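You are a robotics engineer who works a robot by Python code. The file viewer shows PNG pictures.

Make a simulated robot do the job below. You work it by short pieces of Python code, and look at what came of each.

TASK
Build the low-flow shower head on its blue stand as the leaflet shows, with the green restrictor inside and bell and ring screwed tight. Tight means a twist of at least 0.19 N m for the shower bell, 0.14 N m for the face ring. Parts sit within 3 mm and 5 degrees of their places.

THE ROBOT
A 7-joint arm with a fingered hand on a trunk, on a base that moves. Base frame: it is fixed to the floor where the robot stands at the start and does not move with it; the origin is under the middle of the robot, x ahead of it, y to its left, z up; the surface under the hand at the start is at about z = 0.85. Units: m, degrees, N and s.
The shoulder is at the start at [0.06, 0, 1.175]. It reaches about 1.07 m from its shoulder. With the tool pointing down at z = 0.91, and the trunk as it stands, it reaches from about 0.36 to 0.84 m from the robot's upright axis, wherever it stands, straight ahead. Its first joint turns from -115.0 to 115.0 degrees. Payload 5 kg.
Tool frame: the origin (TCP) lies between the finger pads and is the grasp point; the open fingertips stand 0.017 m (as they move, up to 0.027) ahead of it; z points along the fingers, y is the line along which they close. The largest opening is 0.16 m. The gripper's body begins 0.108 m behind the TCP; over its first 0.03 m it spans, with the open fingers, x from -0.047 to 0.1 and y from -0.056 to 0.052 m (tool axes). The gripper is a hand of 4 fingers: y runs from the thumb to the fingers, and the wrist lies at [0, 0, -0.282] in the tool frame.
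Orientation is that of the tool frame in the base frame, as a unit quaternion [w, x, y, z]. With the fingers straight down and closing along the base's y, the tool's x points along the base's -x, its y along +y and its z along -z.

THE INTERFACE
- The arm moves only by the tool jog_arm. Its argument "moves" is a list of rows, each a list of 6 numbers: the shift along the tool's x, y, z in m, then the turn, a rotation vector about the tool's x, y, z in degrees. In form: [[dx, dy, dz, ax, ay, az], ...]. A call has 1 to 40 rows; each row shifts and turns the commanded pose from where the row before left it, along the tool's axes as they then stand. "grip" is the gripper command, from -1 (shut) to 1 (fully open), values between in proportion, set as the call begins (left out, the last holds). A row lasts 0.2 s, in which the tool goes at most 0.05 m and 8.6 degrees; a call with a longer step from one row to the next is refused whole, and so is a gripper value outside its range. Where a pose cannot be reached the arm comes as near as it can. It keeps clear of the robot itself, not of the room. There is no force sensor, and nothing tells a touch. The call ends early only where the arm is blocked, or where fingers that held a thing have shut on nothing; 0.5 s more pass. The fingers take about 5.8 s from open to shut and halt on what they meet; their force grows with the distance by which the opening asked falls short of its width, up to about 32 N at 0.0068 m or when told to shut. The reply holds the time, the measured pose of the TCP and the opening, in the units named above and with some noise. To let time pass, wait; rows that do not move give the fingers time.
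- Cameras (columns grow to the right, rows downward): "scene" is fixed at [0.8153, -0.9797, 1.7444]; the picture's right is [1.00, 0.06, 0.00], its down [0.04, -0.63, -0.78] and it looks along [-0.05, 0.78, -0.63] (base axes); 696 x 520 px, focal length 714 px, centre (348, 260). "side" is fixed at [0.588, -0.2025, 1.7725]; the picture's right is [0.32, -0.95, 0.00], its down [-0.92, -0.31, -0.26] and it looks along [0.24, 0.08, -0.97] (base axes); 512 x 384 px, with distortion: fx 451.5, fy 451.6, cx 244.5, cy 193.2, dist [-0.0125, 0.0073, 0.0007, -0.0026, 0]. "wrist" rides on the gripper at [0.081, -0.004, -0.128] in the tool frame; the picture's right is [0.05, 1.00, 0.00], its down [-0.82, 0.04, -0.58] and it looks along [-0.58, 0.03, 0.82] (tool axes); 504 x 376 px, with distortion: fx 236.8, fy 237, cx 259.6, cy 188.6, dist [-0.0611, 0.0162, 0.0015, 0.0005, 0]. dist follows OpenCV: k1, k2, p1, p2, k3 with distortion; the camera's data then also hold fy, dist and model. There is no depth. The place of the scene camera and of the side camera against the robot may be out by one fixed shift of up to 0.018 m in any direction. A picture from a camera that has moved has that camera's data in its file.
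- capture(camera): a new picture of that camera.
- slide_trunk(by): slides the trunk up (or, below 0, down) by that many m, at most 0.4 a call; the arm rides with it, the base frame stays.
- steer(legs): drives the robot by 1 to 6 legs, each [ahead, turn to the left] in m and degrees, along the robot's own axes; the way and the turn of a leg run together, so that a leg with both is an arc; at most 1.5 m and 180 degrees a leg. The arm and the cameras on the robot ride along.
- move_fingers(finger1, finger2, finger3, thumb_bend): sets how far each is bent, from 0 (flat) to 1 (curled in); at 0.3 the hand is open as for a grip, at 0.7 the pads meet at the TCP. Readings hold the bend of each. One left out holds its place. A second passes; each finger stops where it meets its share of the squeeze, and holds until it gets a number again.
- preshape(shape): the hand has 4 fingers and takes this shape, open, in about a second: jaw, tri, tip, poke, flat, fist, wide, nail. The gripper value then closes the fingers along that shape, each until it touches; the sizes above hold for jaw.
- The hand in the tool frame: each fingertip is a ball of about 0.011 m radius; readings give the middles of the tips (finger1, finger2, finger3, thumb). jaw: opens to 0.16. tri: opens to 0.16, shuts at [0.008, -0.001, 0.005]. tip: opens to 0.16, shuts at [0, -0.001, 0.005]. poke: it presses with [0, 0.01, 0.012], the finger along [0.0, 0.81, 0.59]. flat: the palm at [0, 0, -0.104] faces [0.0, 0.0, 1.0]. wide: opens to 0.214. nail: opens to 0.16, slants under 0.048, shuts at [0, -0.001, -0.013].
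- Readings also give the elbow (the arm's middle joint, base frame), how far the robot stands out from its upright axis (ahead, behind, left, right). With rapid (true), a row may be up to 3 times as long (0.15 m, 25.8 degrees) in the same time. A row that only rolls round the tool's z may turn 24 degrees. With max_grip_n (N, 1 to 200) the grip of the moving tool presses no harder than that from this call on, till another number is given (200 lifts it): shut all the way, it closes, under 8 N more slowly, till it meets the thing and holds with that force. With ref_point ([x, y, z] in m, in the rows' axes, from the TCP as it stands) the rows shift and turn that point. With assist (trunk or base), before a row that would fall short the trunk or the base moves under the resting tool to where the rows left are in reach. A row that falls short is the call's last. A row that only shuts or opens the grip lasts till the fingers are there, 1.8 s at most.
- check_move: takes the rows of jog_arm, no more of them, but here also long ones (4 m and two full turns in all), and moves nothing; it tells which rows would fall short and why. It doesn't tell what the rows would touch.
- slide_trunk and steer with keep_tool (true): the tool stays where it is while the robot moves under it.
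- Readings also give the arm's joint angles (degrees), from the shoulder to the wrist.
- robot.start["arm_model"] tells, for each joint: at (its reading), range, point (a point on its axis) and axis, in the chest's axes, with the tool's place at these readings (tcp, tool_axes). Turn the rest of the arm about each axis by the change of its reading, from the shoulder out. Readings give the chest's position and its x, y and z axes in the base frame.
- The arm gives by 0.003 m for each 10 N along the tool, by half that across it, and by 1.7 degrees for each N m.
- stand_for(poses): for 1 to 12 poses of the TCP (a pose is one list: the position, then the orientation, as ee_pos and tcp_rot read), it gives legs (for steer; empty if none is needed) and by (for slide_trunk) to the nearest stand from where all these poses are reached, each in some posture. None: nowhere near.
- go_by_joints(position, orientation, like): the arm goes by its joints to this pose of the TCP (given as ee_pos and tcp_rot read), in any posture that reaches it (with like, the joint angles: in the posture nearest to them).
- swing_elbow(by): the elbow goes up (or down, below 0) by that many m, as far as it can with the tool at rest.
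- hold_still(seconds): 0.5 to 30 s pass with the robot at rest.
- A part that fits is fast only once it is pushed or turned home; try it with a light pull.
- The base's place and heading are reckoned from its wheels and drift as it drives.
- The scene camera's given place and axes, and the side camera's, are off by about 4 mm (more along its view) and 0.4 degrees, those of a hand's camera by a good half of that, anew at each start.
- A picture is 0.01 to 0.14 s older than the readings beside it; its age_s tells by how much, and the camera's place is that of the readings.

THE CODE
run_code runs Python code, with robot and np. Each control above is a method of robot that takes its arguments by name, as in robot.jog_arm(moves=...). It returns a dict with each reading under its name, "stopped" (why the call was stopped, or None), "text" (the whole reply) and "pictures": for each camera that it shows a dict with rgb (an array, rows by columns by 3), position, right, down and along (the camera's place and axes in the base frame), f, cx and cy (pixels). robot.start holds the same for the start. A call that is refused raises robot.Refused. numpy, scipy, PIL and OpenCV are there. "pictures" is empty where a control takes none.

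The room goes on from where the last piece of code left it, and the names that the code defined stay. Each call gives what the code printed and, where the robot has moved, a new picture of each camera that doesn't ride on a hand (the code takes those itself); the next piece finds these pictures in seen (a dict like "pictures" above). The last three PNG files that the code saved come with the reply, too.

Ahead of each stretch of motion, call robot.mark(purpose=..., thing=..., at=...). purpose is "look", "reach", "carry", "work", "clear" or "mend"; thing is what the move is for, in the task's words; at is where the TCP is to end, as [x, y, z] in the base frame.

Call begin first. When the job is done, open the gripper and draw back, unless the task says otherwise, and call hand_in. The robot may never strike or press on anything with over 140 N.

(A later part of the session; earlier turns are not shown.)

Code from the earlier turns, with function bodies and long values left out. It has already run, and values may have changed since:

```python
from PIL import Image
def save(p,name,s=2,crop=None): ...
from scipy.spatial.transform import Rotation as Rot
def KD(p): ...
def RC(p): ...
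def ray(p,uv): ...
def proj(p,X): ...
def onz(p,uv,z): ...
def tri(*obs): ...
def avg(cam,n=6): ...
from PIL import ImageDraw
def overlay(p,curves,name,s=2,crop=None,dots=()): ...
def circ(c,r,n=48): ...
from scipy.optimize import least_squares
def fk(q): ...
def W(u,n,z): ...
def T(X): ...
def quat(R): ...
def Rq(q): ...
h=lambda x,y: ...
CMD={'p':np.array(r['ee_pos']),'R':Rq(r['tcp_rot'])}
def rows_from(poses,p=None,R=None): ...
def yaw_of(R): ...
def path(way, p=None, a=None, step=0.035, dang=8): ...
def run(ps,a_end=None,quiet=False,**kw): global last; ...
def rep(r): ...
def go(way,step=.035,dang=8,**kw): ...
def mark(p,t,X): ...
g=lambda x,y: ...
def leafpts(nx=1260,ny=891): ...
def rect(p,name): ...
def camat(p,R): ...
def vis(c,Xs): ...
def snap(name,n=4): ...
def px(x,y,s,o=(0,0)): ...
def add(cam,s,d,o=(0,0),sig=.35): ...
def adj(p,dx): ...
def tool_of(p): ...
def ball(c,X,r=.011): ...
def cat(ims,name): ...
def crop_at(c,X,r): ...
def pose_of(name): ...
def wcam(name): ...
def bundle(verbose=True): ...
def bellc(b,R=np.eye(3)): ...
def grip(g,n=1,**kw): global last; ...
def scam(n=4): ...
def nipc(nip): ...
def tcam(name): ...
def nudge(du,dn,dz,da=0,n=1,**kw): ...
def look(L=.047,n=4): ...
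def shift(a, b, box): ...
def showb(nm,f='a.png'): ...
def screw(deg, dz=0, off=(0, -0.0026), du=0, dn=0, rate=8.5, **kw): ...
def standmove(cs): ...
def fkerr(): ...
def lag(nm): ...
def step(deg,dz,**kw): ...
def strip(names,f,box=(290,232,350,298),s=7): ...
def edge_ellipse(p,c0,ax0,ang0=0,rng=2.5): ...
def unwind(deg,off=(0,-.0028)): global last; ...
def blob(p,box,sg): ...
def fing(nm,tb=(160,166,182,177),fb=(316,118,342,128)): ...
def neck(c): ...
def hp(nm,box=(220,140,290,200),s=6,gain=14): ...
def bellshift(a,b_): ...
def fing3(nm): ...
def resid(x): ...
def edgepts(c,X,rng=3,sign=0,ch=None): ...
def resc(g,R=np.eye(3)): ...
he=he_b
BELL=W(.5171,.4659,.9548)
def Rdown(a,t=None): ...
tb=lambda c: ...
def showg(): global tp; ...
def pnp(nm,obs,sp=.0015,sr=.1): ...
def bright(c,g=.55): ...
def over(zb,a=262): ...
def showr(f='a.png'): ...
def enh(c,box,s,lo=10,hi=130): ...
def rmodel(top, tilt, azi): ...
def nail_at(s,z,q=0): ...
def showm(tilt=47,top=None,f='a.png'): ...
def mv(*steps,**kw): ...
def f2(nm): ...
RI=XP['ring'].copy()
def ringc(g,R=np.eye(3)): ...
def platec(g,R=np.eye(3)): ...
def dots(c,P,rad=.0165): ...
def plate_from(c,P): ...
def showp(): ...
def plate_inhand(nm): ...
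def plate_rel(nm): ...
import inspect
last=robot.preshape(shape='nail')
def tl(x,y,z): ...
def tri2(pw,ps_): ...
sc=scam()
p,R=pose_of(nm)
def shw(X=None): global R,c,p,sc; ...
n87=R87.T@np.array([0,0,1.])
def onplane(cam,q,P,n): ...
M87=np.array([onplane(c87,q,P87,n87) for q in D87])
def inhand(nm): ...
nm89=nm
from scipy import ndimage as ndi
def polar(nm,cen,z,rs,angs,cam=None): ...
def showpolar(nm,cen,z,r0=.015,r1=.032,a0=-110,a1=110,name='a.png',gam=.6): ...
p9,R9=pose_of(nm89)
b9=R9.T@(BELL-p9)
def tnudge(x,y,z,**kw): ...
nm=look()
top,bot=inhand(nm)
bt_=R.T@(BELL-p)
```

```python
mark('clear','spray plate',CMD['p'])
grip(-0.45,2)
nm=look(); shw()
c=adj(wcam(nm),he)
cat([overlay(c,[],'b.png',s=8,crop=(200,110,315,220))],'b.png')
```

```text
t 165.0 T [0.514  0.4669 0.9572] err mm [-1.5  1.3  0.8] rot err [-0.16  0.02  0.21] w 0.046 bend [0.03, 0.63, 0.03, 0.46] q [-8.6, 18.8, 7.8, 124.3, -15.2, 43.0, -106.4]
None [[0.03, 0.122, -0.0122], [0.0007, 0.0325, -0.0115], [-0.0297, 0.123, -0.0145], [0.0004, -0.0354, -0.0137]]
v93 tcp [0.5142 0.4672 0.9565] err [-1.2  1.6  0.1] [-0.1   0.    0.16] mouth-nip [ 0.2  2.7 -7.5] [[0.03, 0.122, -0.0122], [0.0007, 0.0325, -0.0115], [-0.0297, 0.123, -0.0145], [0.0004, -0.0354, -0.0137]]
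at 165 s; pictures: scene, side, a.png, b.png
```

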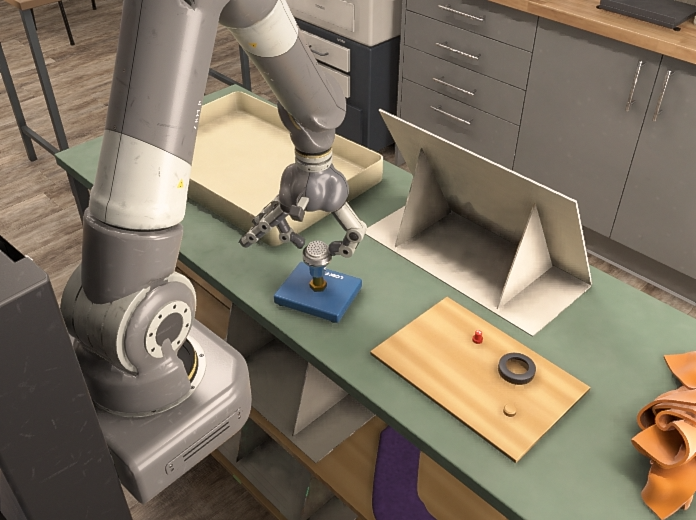

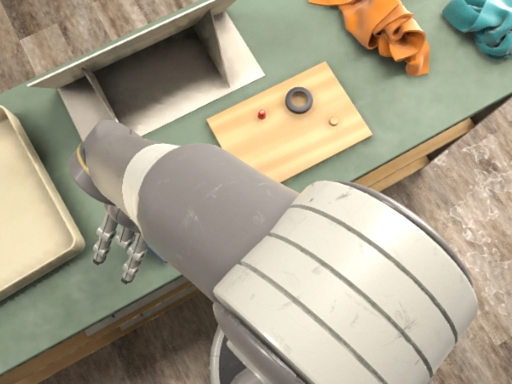

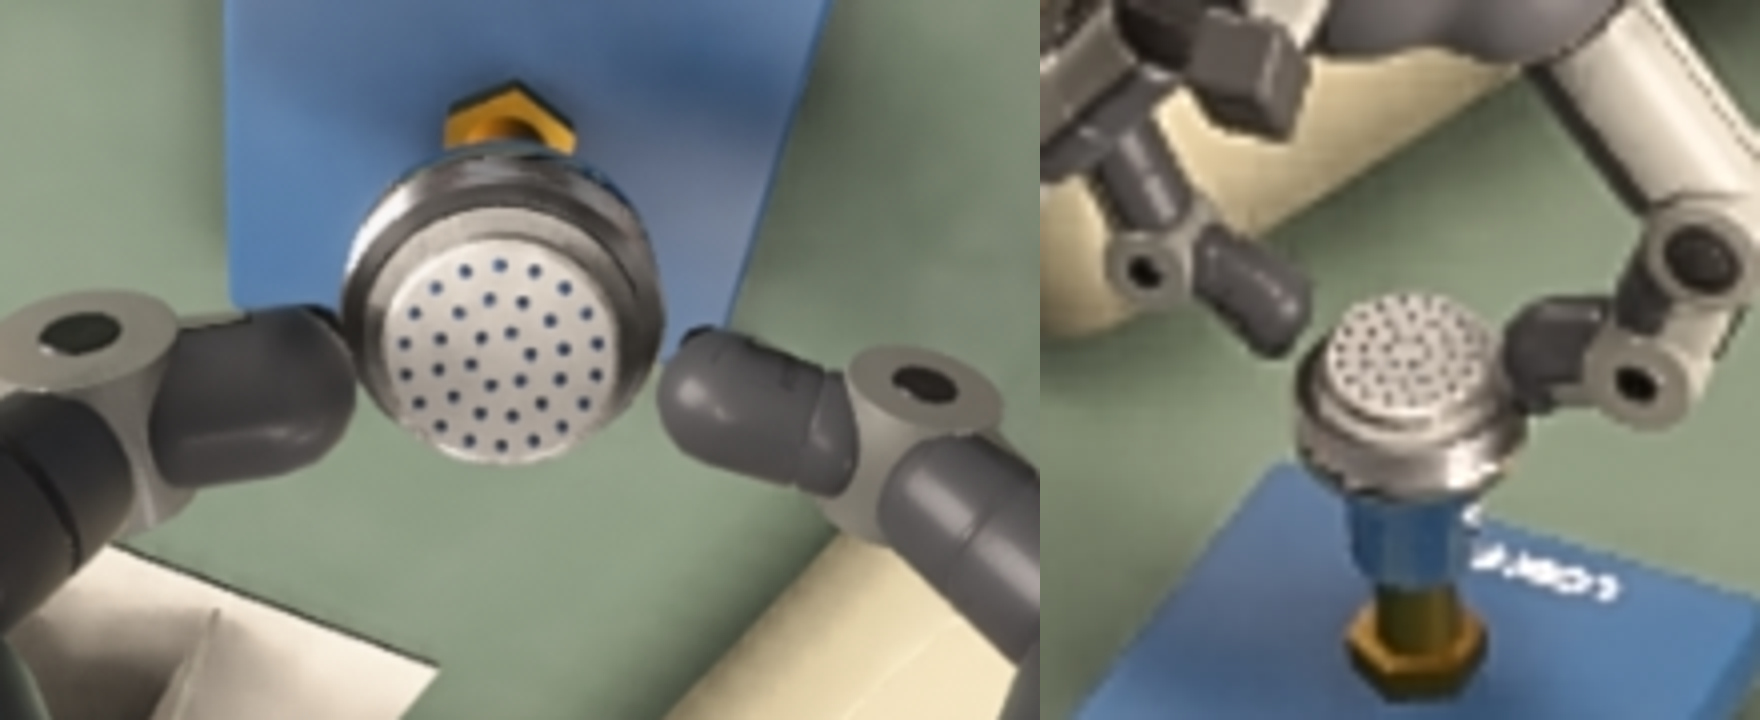

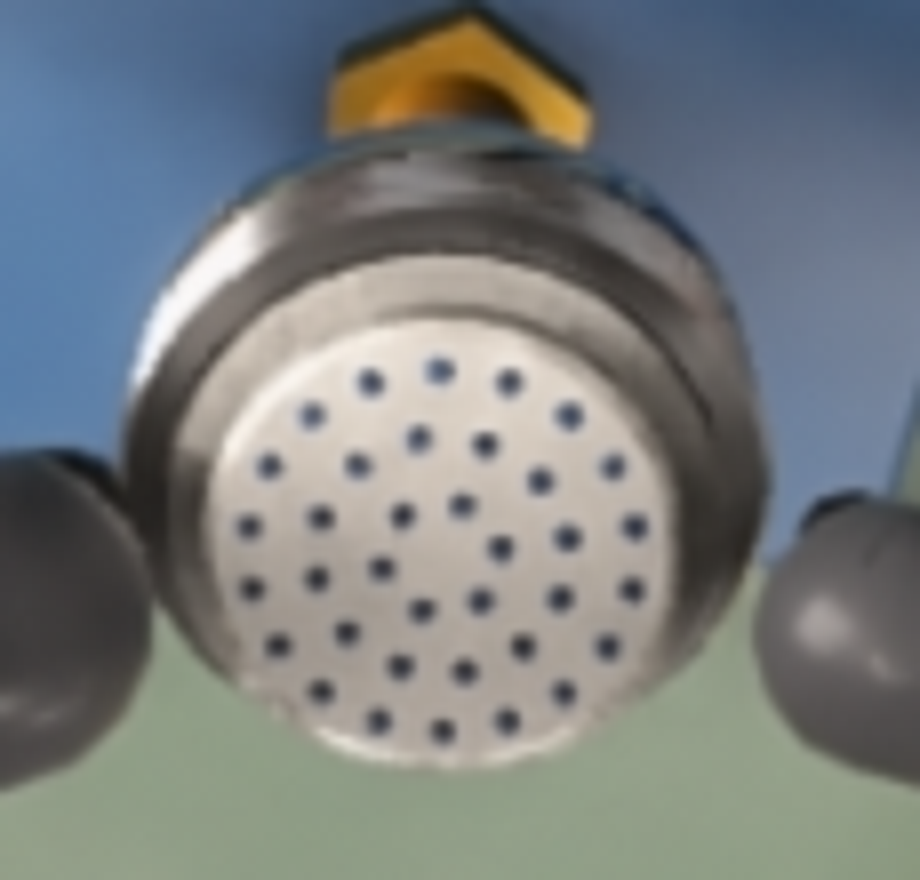

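```python
def platepose(nm,guess=None,show=True):
    cam=tcam(nm); p,R=pose_of(nm); m=M87.mean(0)
    g=R.T@(BELL+[0,0,.008]-p) if guess is None else guess
    for k in range(3):
        D=dots(cam,g,0.0185); g=onplane(cam,D.mean(0),g,np.array([0,0,1.]))
    mod=lambda x: proj(cam,(Rot.from_rotvec([x[3],x[4],0])*Rot.from_rotvec([0,0,x[5]])).apply(M87-m)+x[:3])
    best=None
    for ty in (0,-.18):
      for a in np.radians(np.arange(-30,30,4)):
        x=np.r_[g,0,ty,a]
        for it in range(3):
            dd=np.linalg.norm(D[:,None]-mod(x)[None],axis=2); j=dd.argmin(1); ok=dd.min(1)<4
            if ok.sum()<8: break
            r=least_squares(lambda x:(mod(x)[j[ok]]-D[ok]).ravel(),x,x_scale=[1e-3]*3+[1e-2]*3,loss='soft_l1',f_scale=.3); x=r.x
        e=np.minimum(np.linalg.norm(D[:,None]-mod(x)[None],axis=2).min(1),1).mean()
        if best is None or e<best[0]: best=(e,x)
    e,x=best; nn=Rot.from_rotvec([x[3],x[4],0]).apply(n87); nw=R@nn
    print('plate',len(D),round(e,2),'tool',np.round(x[:3]*1e3,2),'rot',np.round(np.degrees(x[3:]),1),'T',T(p+R@x[:3]),'tilt',round(np.degrees(np.arccos(nw[2])),1),'normal u,n',np.round([nw@W(1,0,0),nw@W(0,1,0)],3))
    return x,nn
x,nn=platepose(nm); print(nn)
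```

```text
plate 36 0.11 tool [ 3.1 -1.8 -8.4] rot [ -1.1 -10.9  -1.5] T [0.5173 0.4653 0.9649] tilt 10.8 normal u,n [ 0.101 -0.158]
[ 0.1868 -0.0156 -0.9823]
at 165 s; pictures: none, as the robot has not moved
```

```python
Rc=CMD['R'].copy(); pc=CMD['p'].copy()
tp=lambda x,y,z: pc+Rc@np.array([x,y,z])*1e-3
mark('mend','spray plate',tp(-9,-32.5,-4.5))
run([(tp(*v),Rc) for v in [(0,0,-10),(-2,-5,-18),(-6,-18,-20),(-10,-30,-19),(-10.5,-32.5,-15),(-10.2,-32.5,-12),(-9.6,-32.5,-9.5),(-9.2,-32.5,-7),(-9,-32.5,-4.5)]])
nm=look(); shw()
x,nn=platepose(nm)
```

```text
t 167.2 T [0.5392 0.4885 0.9612] err mm [-0.9 -0.1  0.3] rot err [-0.16  0.02  0.21] w 0.0459 bend [0.01, 0.64, 0.02, 0.47] q [-7.0, 19.8, 5.1, 121.6, -14.3, 45.0, -112.3]
v94 tcp [0.5394 0.489  0.9613] err [-0.7  0.3  0.4] [-0.1   0.01  0.15] mouth-nip [25.4 24.4 -2.6] [[0.0299, 0.1253, -0.0152], [0.0007, 0.0325, -0.0115], [-0.0303, 0.1245, -0.0148], [0.0004, -0.0354, -0.0137]]
plate 34 0.87 tool [16.65 31.9  -2.18] rot [-3.8  0.2 -4.4] T [0.5188 0.4595 0.9635] tilt 3.7 normal u,n [0.055 0.035]
at 167 s; pictures: scene, side, a.png
```

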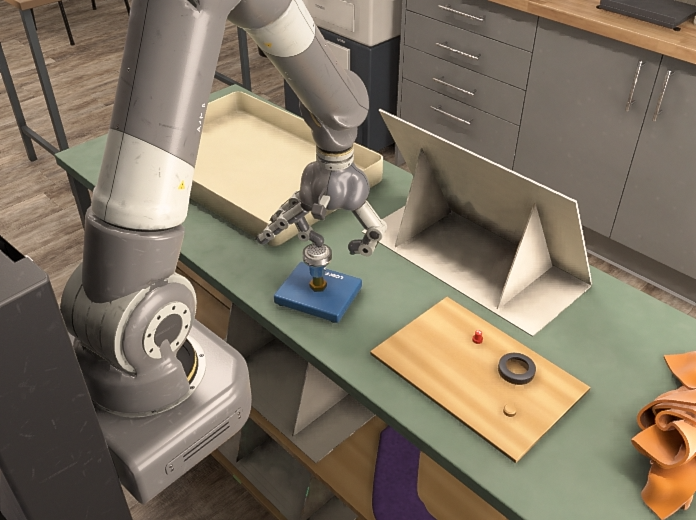

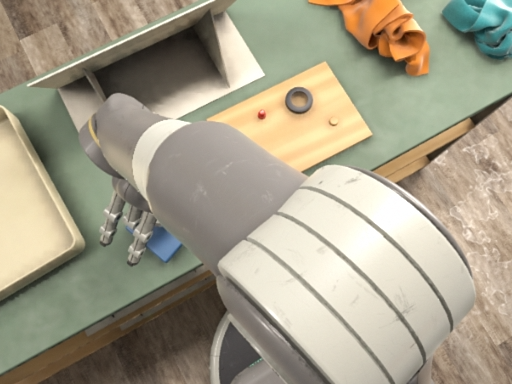

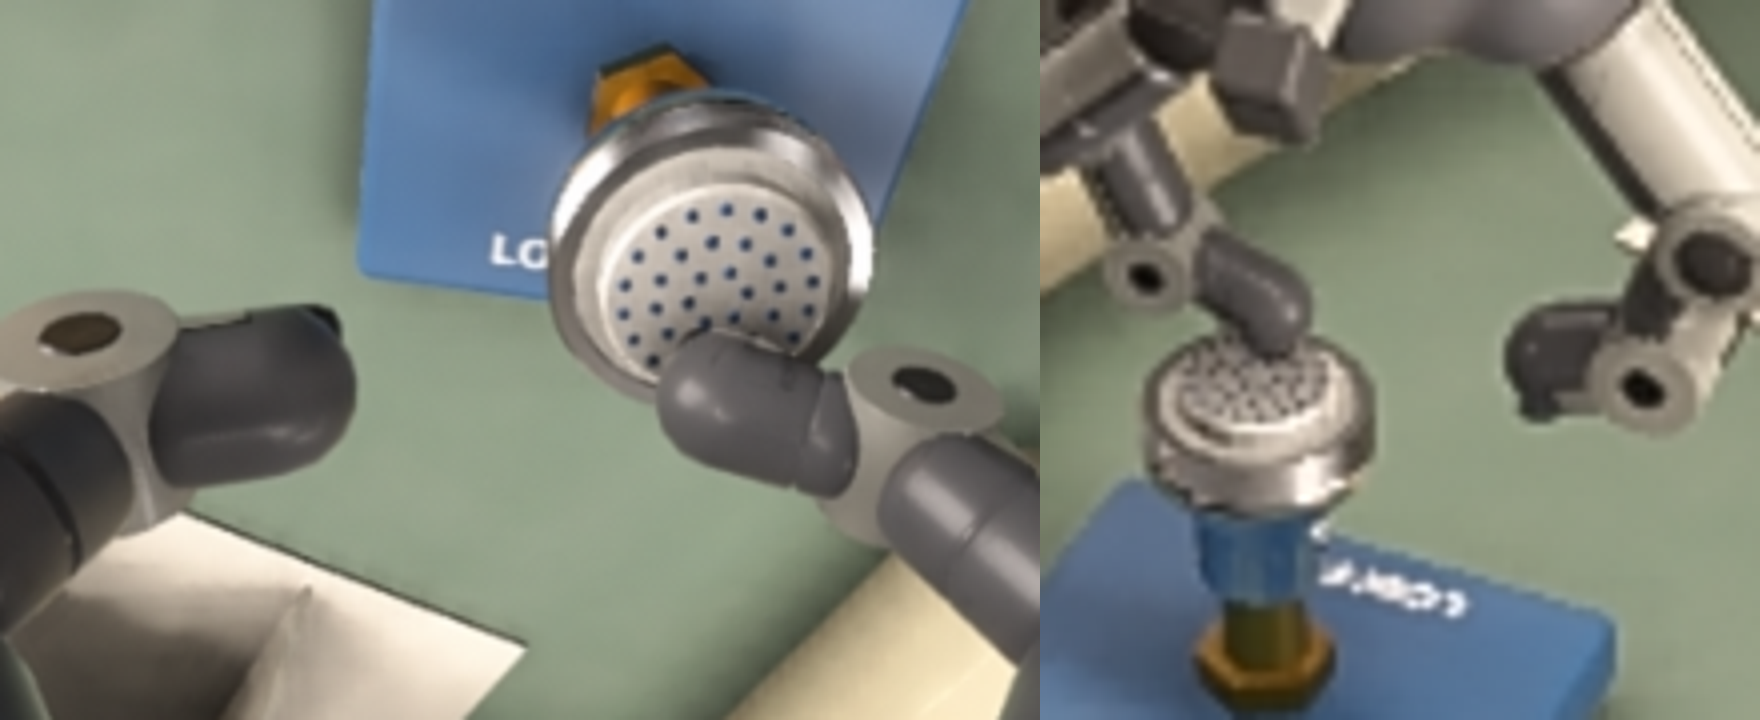

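```python
def platepose(nm,z=.006,rad=0.017):
    cam=tcam(nm); p,R=pose_of(nm); m=M87.mean(0)
    g=R.T@(BELL+[0,0,z]-p)
    D=dots(cam,g,rad)
    im=ndi.gaussian_filter(cam['rgb'].astype(float),(.5,.5,0)); col=np.array([im[int(round(q[1])),int(round(q[0]))] for q in D])
    mod=lambda x: proj(cam,(Rot.from_rotvec([x[3],x[4],0])*Rot.from_rotvec([0,0,x[5]])).apply(M87-m)+x[:3])
    best=None
    for dx in (-.0015,0,.0015):
     for dy in (-.0015,0,.0015):
      for a in np.radians(np.arange(-30,30,6)):
        x=np.r_[g+[dx,dy,0],0,0,a]
        for it in range(3):
            dd=np.linalg.norm(D[:,None]-mod(x)[None],axis=2); j=dd.argmin(1); ok=dd.min(1)<[3,1.5,.6][it]
            if ok.sum()<8: break
            r=least_squares(lambda x:(mod(x)[j[ok]]-D[ok]).ravel(),x,x_scale=[1e-3]*3+[1e-2]*3,loss='soft_l1',f_scale=.2); x=r.x
        e=np.minimum(np.linalg.norm(D[:,None]-mod(x)[None],axis=2).min(1),1).mean()
        if best is None or e<best[0]: best=(e,x,ok.sum())
    e,x,k=best; nn=Rot.from_rotvec([x[3],x[4],0]).apply(n87); nw=R@nn
    print('plate',len(D),k,round(e,2),'tool',np.round(x[:3]*1e3,2),'rot',np.round(np.degrees(x[3:]),1),'T',T(p+R@x[:3]),'tilt',round(np.degrees(np.arccos(nw[2])),1),'normal u,n',np.round([nw@W(1,0,0),nw@W(0,1,0)],3))
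    return x,nn
x,nn=platepose(nm)
```

```text
plate 29 28 0.17 tool [10.97 30.79 -0.9 ] rot [-0.  -0.9 -2.8] T [0.5171 0.4651 0.9623] tilt 0.8 normal u,n [ 0.006 -0.013]
at 167 s; pictures: none, as the robot has not moved
```

```python
mark('work','spray plate',tp(-9,-32.5,-2.3))
nudge(0,0,-2.2,n=2)
nm=look(); shw()
x,nn=platepose(nm)
```

```text
t 168.1 T [0.5402 0.4884 0.9605] err mm [ 0.1 -0.3  1.8] rot err [-0.18 -0.14  0.21] w 0.047 bend [0.01, 0.64, 0.02, 0.47] q [-6.9, 19.8, 5.2, 121.8, -14.2, 44.8, -112.3]
v95 tcp [0.5401 0.4895 0.9602] err [-0.   0.9  1.5] [-0.2  -0.13  0.17] mouth-nip [26.  25.1 -3.7] [[0.0299, 0.1253, -0.0152], [0.0007, 0.0325, -0.0115], [-0.0303, 0.1245, -0.0148], [0.0004, -0.0354, -0.0137]]
plate 30 28 0.21 tool [10.37 31.   -1.49] rot [-0.1 -0.9 -2.9] T [0.5173 0.4661 0.9618] tilt 0.9 normal u,n [ 0.009 -0.014]
at 168 s; pictures: scene, side, a.png
```

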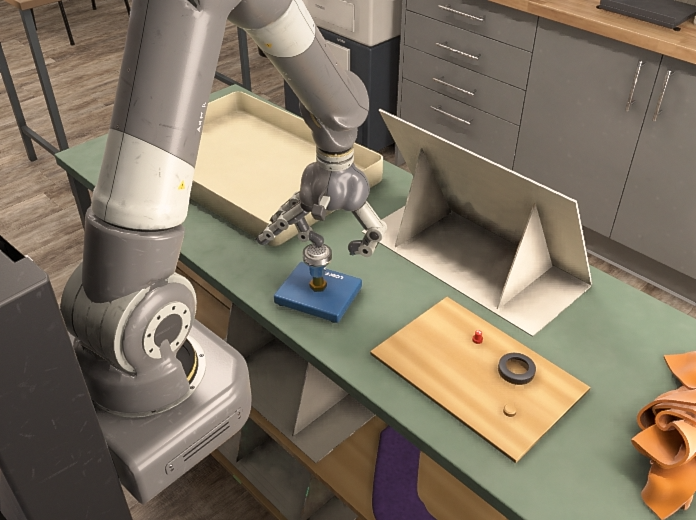

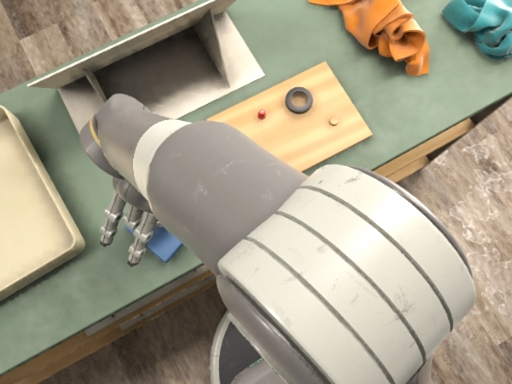

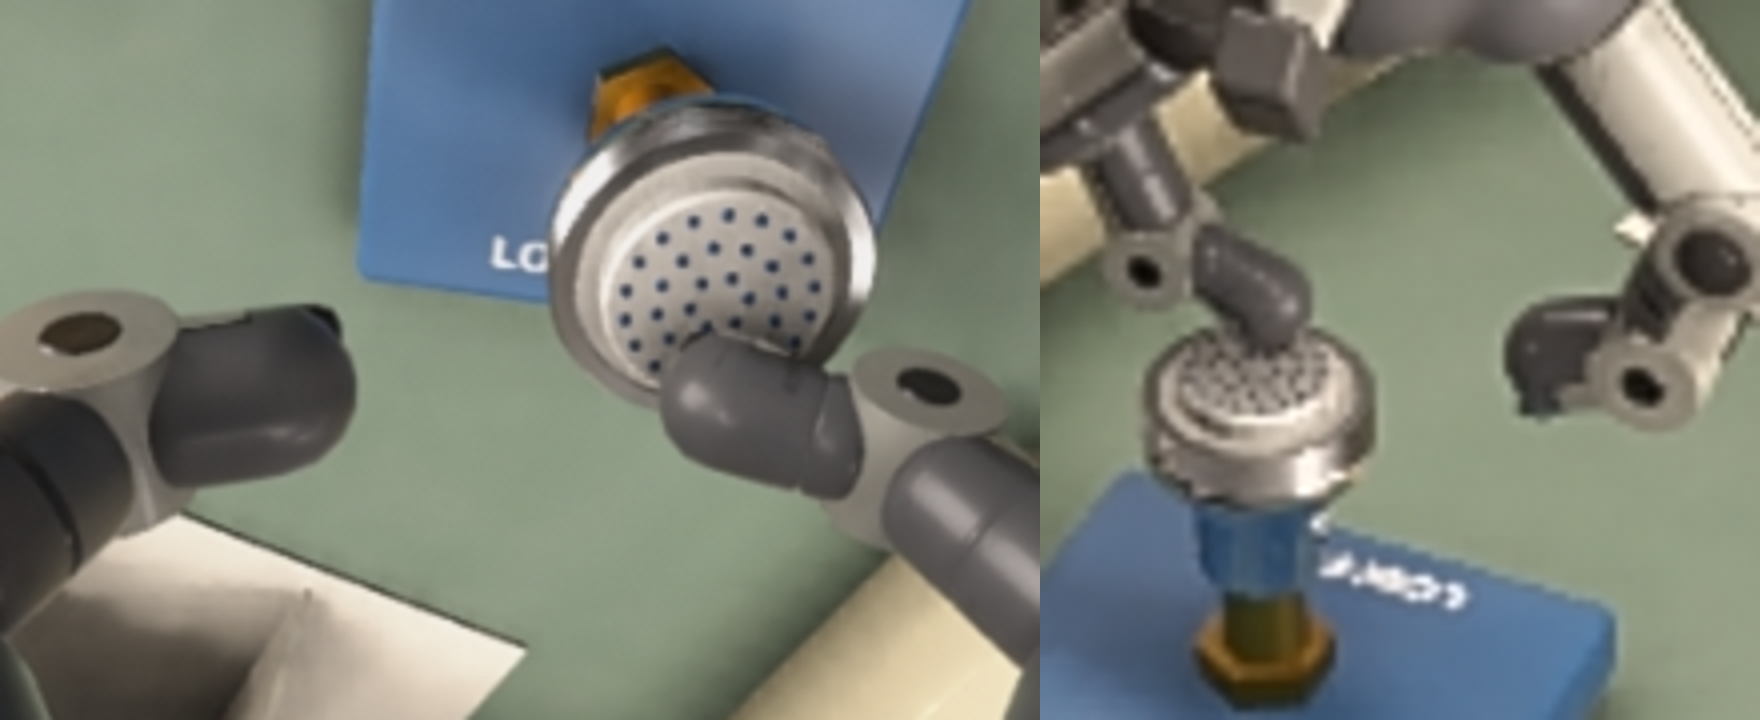

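```python
print(T(RI))
for yaw in (255,265,270):
    Rr=Rdown(yaw); P0=np.r_[RI[:2],.86]
    print(yaw,'red in tool',np.round(Rr.T@(W(.7976,.5785,.878)-P0),4),'thumb k2',T(P0+Rr@np.array([-.016,-.10,-.06])),'tk',T(P0+Rr@np.array([-.013,-.083,-.02])))
p0=CMD['p'].copy(); PH=np.r_[RI[:2],.888]-Rdown(265)@np.array([0,-.0005,0])
mix=lambda s,z: np.r_[p0[:2]+(PH-p0)[:2]*s,z]
way=[(mix(0.01,.977),255,.02),(mix(.12,.992),256,.035),(mix(.5,.985),260,.04),(mix(.85,.94),264,.035),(mix(1,.905),265,.025),(PH,265,.01)]
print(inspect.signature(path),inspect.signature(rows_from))
ps=path(way,.035,8); print(len(ps))
```

```text
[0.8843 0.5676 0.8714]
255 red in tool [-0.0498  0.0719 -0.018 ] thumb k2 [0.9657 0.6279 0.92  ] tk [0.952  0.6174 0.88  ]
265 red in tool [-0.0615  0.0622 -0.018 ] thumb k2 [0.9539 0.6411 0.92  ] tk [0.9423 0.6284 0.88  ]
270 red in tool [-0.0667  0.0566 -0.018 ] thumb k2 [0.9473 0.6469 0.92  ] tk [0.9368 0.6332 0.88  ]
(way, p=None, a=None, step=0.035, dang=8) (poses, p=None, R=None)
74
at 168 s; pictures: none, as the robot has not moved
```

```python
ps=path(way); rows=rows_from(ps); print(len(ps)); ck=robot.check_move(moves=rows); print(ck['text'])
```

```text
16
every row is in reach
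fingertips at the last pose, as now bent (base frame): [[0.909, -0.198, 0.903], [1.005, -0.176, 0.9], [0.915, -0.138, 0.903], [1.071, -0.182, 0.902]]
at 168 s; pictures: scene, side
```

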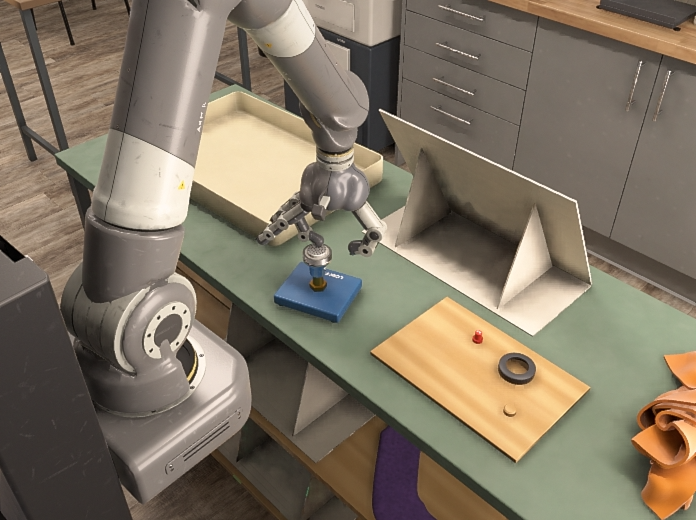

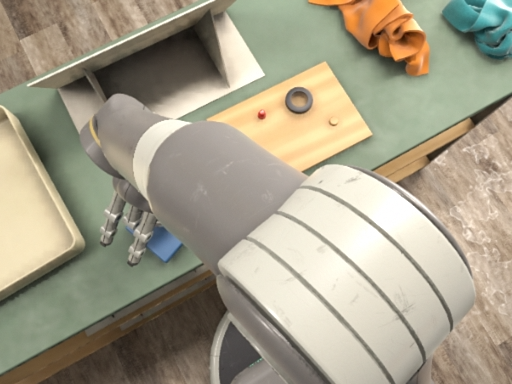

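```python
mark('reach','face ring',np.r_[RI[:2],.861])
go(way,grip=-0.14,max_grip_n=200)
nm=look(); shw(ringc(RI))
bt_=R.T@(RI-p); print(bt_*1e3)
showpolar(nm,bt_,bt_[2],r0=.014,r1=.036,a0=-150,a1=150,name='b.png')
```

```text
t 171.7 T [0.8848 0.5684 0.8882] err mm [0.8 1.1 0.2] rot err [ 0.08 -0.08 -0.06] w 0.0694 bend [0.01, 0.53, 0.02, 0.5] q [32.5, 39.9, 6.3, 100.6, -18.4, 46.3, -159.4]
v96 tcp [0.8846 0.5683 0.8883] err [0.7 1.  0.3] [ 0.07 -0.04  0.03] mouth-nip [370.5 104.3 -75.6] [[0.0299, 0.1253, -0.0152], [0.0005, 0.045, 0.0037], [-0.0303, 0.1245, -0.0148], [-0.0008, -0.0471, 0.0018]]
[ 0.3983  0.697  16.9554]
at 172 s; pictures: scene, side, a.png, b.png
```

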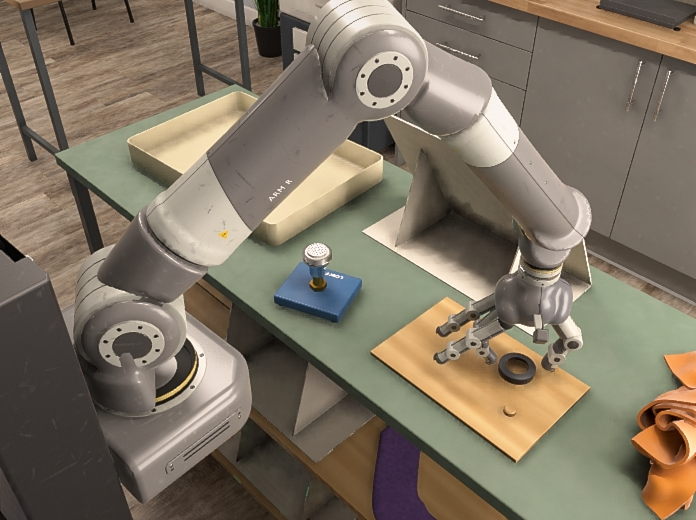

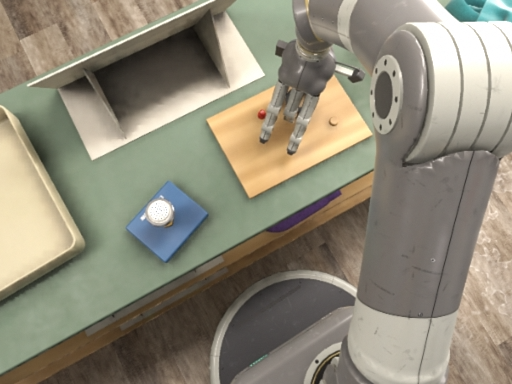

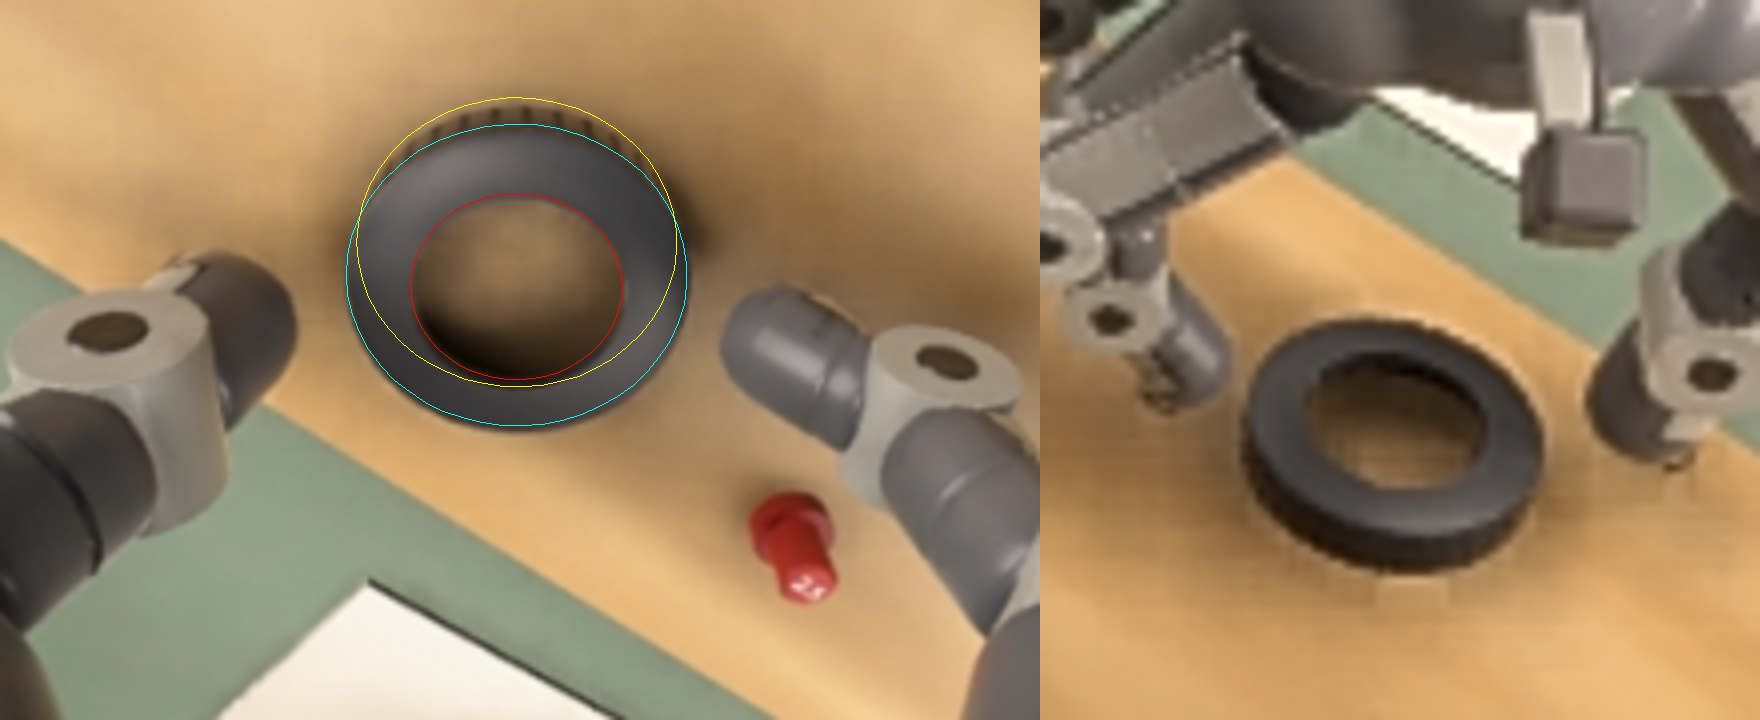

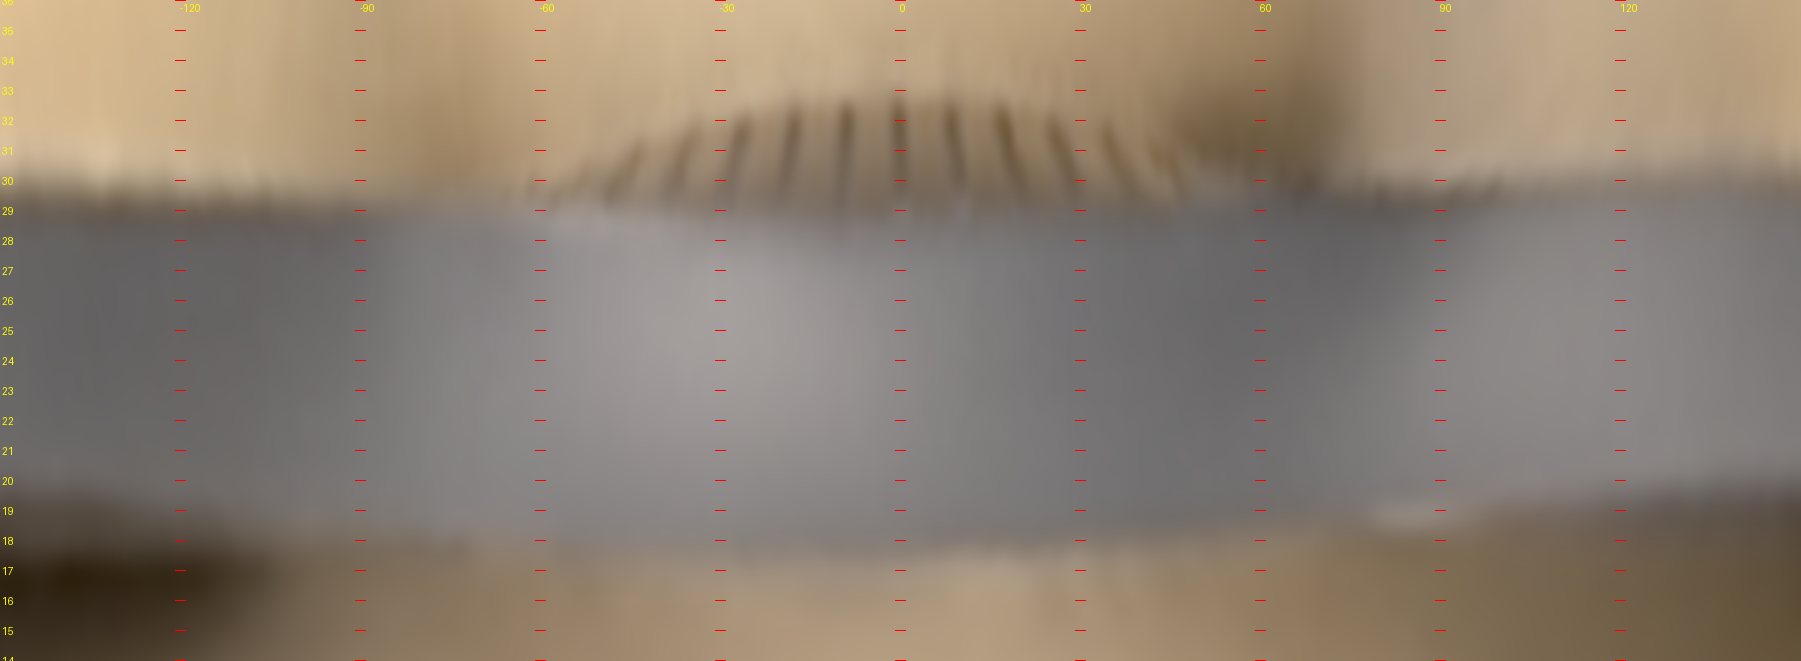

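```python
nm96=nm; p96,R96=pose_of(nm96)
print(last["joints allow a turn about the tool's z of"])
ims=[]
for H in (.012,.014):
    zt=.8573+H
    c96=adj(wcam(nm96),he)
    q=proj(c96,p96+R96@(bt_+[-.0007,.00025,0])); G=onz(c96,np.ravel(q),zt); r=.02955*(c96['position'][2]-zt)/(c96['position'][2]-.8714)
    print(H,T(G),r,R96.T@(G-p96))
    cv=[(circ(G,r),'cyan'),(circ(G-[0,0,H],r),'yellow'),(circ(G,r*18.6/29.55),'red')]
    c84=adj(wcam('v84'),he); c84=dict(c84,rgb=255*(c84['rgb']/255.)**.6)
    s2=dict(sc,rgb=255*(sc['rgb']/255.)**.6)
    cat([overlay(c84,cv,'c.png',s=8,crop=crop_at(c84,G,52)),overlay(s2,cv,'c.png',s=16,crop=crop_at(sc,G,26))],'h%d.png'%(H*1000))
```

```text
[360.0, -40.0]
0.012 [0.883  0.5689 0.8693] 0.029981720369610283 [-0.0015  0.001   0.019 ]
0.014 [0.8837 0.568  0.8713] 0.029570558112838582 [-0.0004  0.0009  0.017 ]
at 172 s; pictures: h12.png, c.png, h14.png
```

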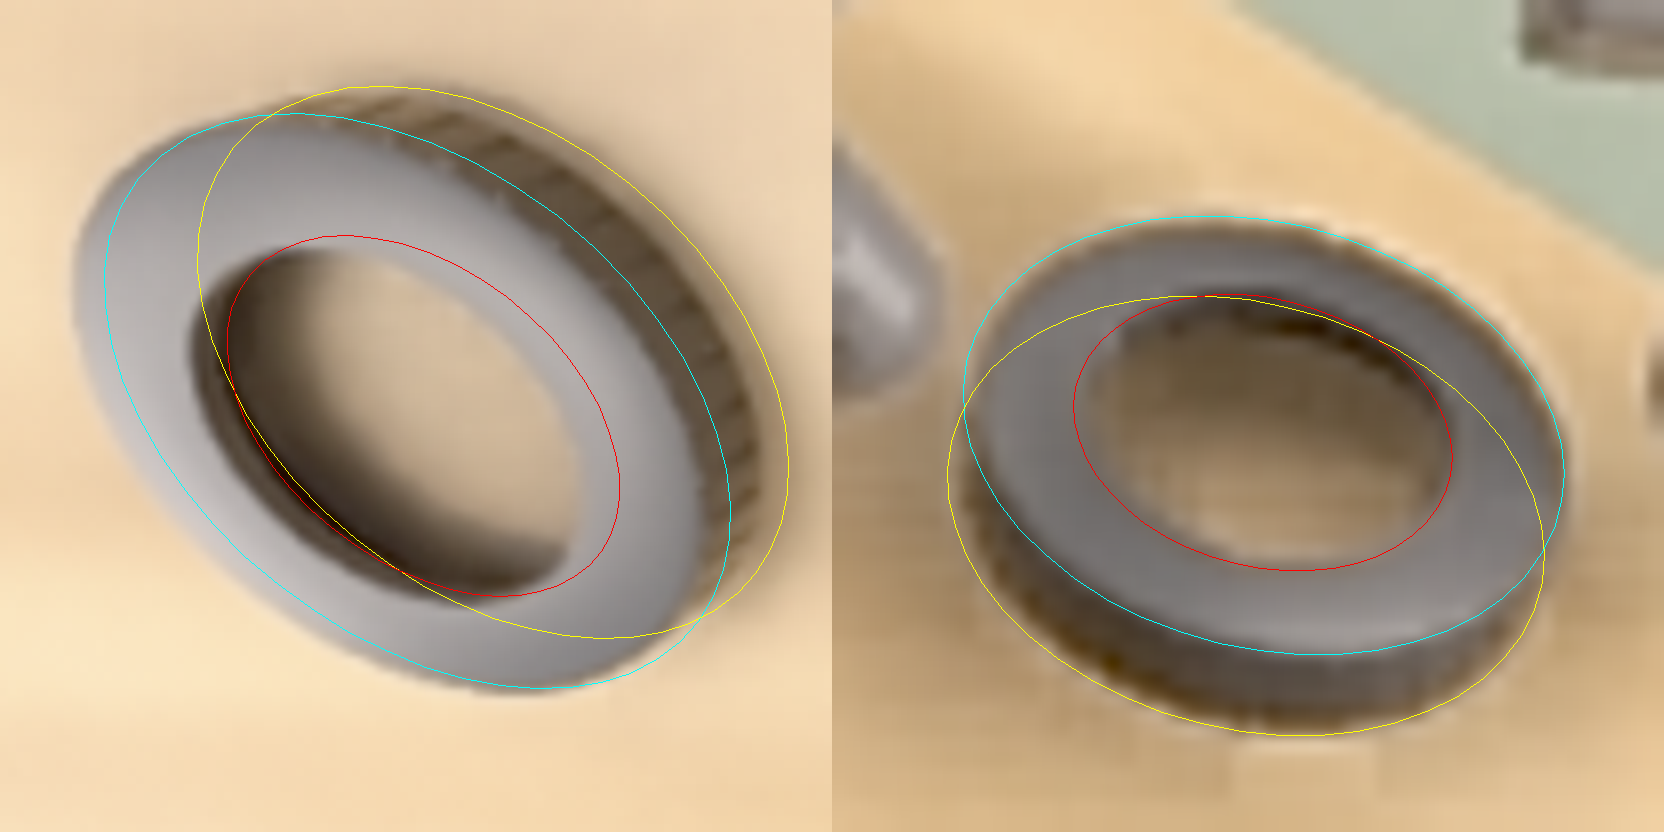

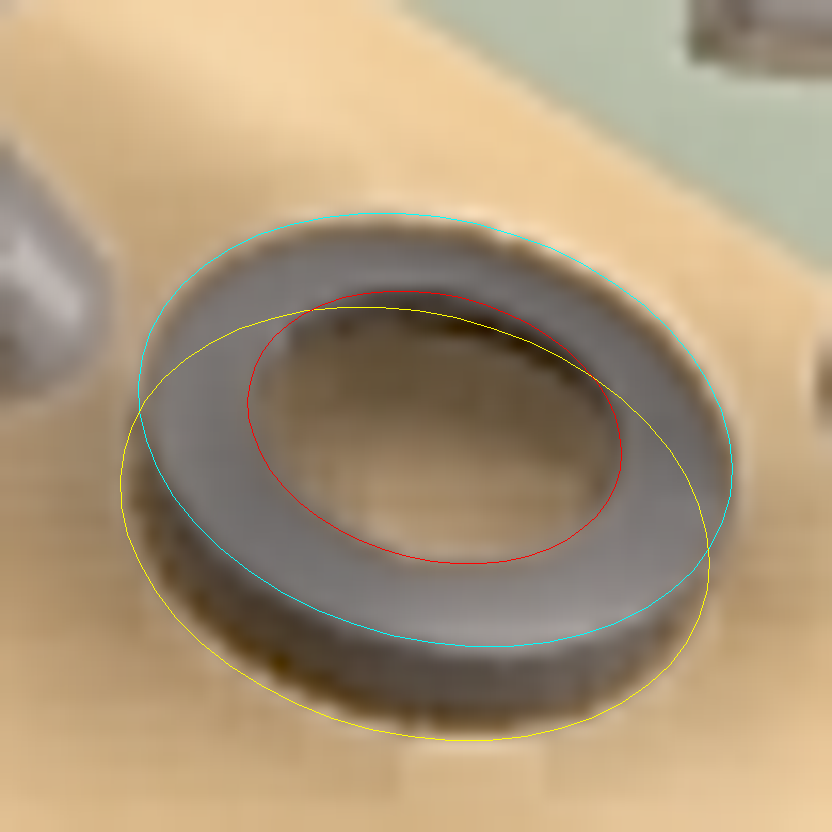

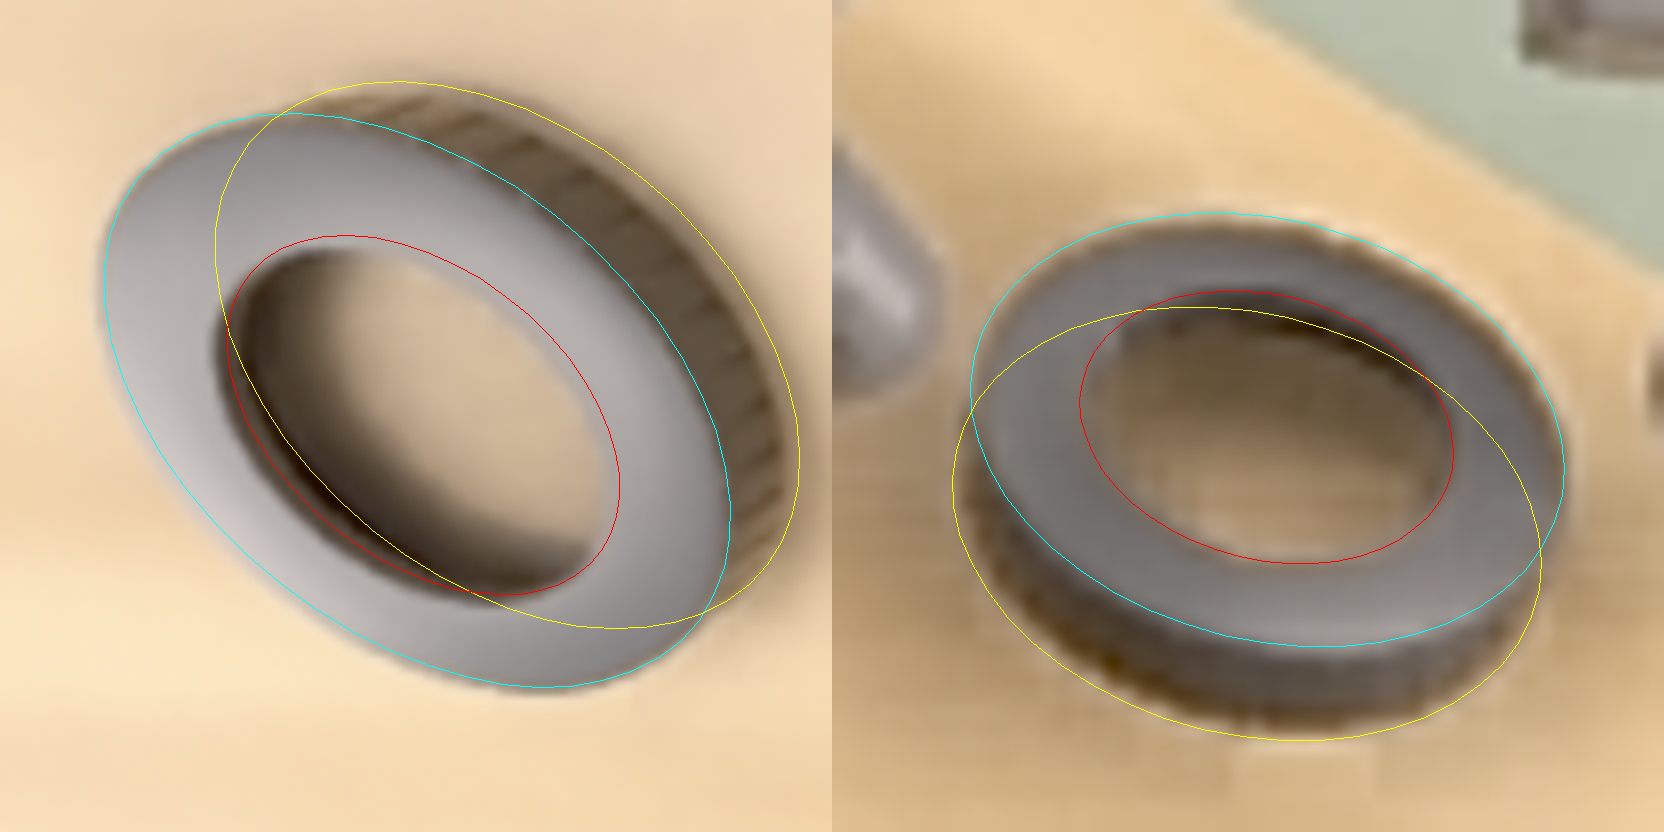

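```python
tc=tcam(nm)
print(onz(tc,(212.5-.5,171),.002),onz(tc,(306.2-.5,173),.002))
mark('reach','face ring',np.r_[RI[:2],.868])
tnudge(-0.6,0.8,18.6,n=5,grip=-0.34)
nm=look(); shw()
RG=W(.8834,.5683,.8705); bt_=R.T@(RG-p); print(bt_*1e3)
showpolar(nm,bt_,bt_[2],r0=.014,r1=.036,a0=-150,a1=150,name='b.png')
```

```text
[ 0.0013 -0.029   0.002 ] [0.0028 0.0306 0.002 ]
t 173.2 T [0.8841 0.5685 0.8692] err mm [ 1.1  1.3 -0.2] rot err [ 0.08 -0.08 -0.06] w 0.0521 bend [0.02, 0.59, 0.01, 0.43] q [32.4, 41.8, 6.3, 100.6, -18.2, 44.2, -158.3]
v97 tcp [0.884  0.5683 0.8699] err [1.1 1.  0.5] [ 0.02 -0.05  0.04] mouth-nip [369.8 104.3 -94.1] [[0.0298, 0.1237, -0.0148], [-0.0008, 0.0376, -0.0086], [-0.0297, 0.1253, -0.0154], [0.0007, -0.0391, -0.0117]]
[-0.3984  0.476  -0.6386]
at 173 s; pictures: scene, side, a.png, b.png
```

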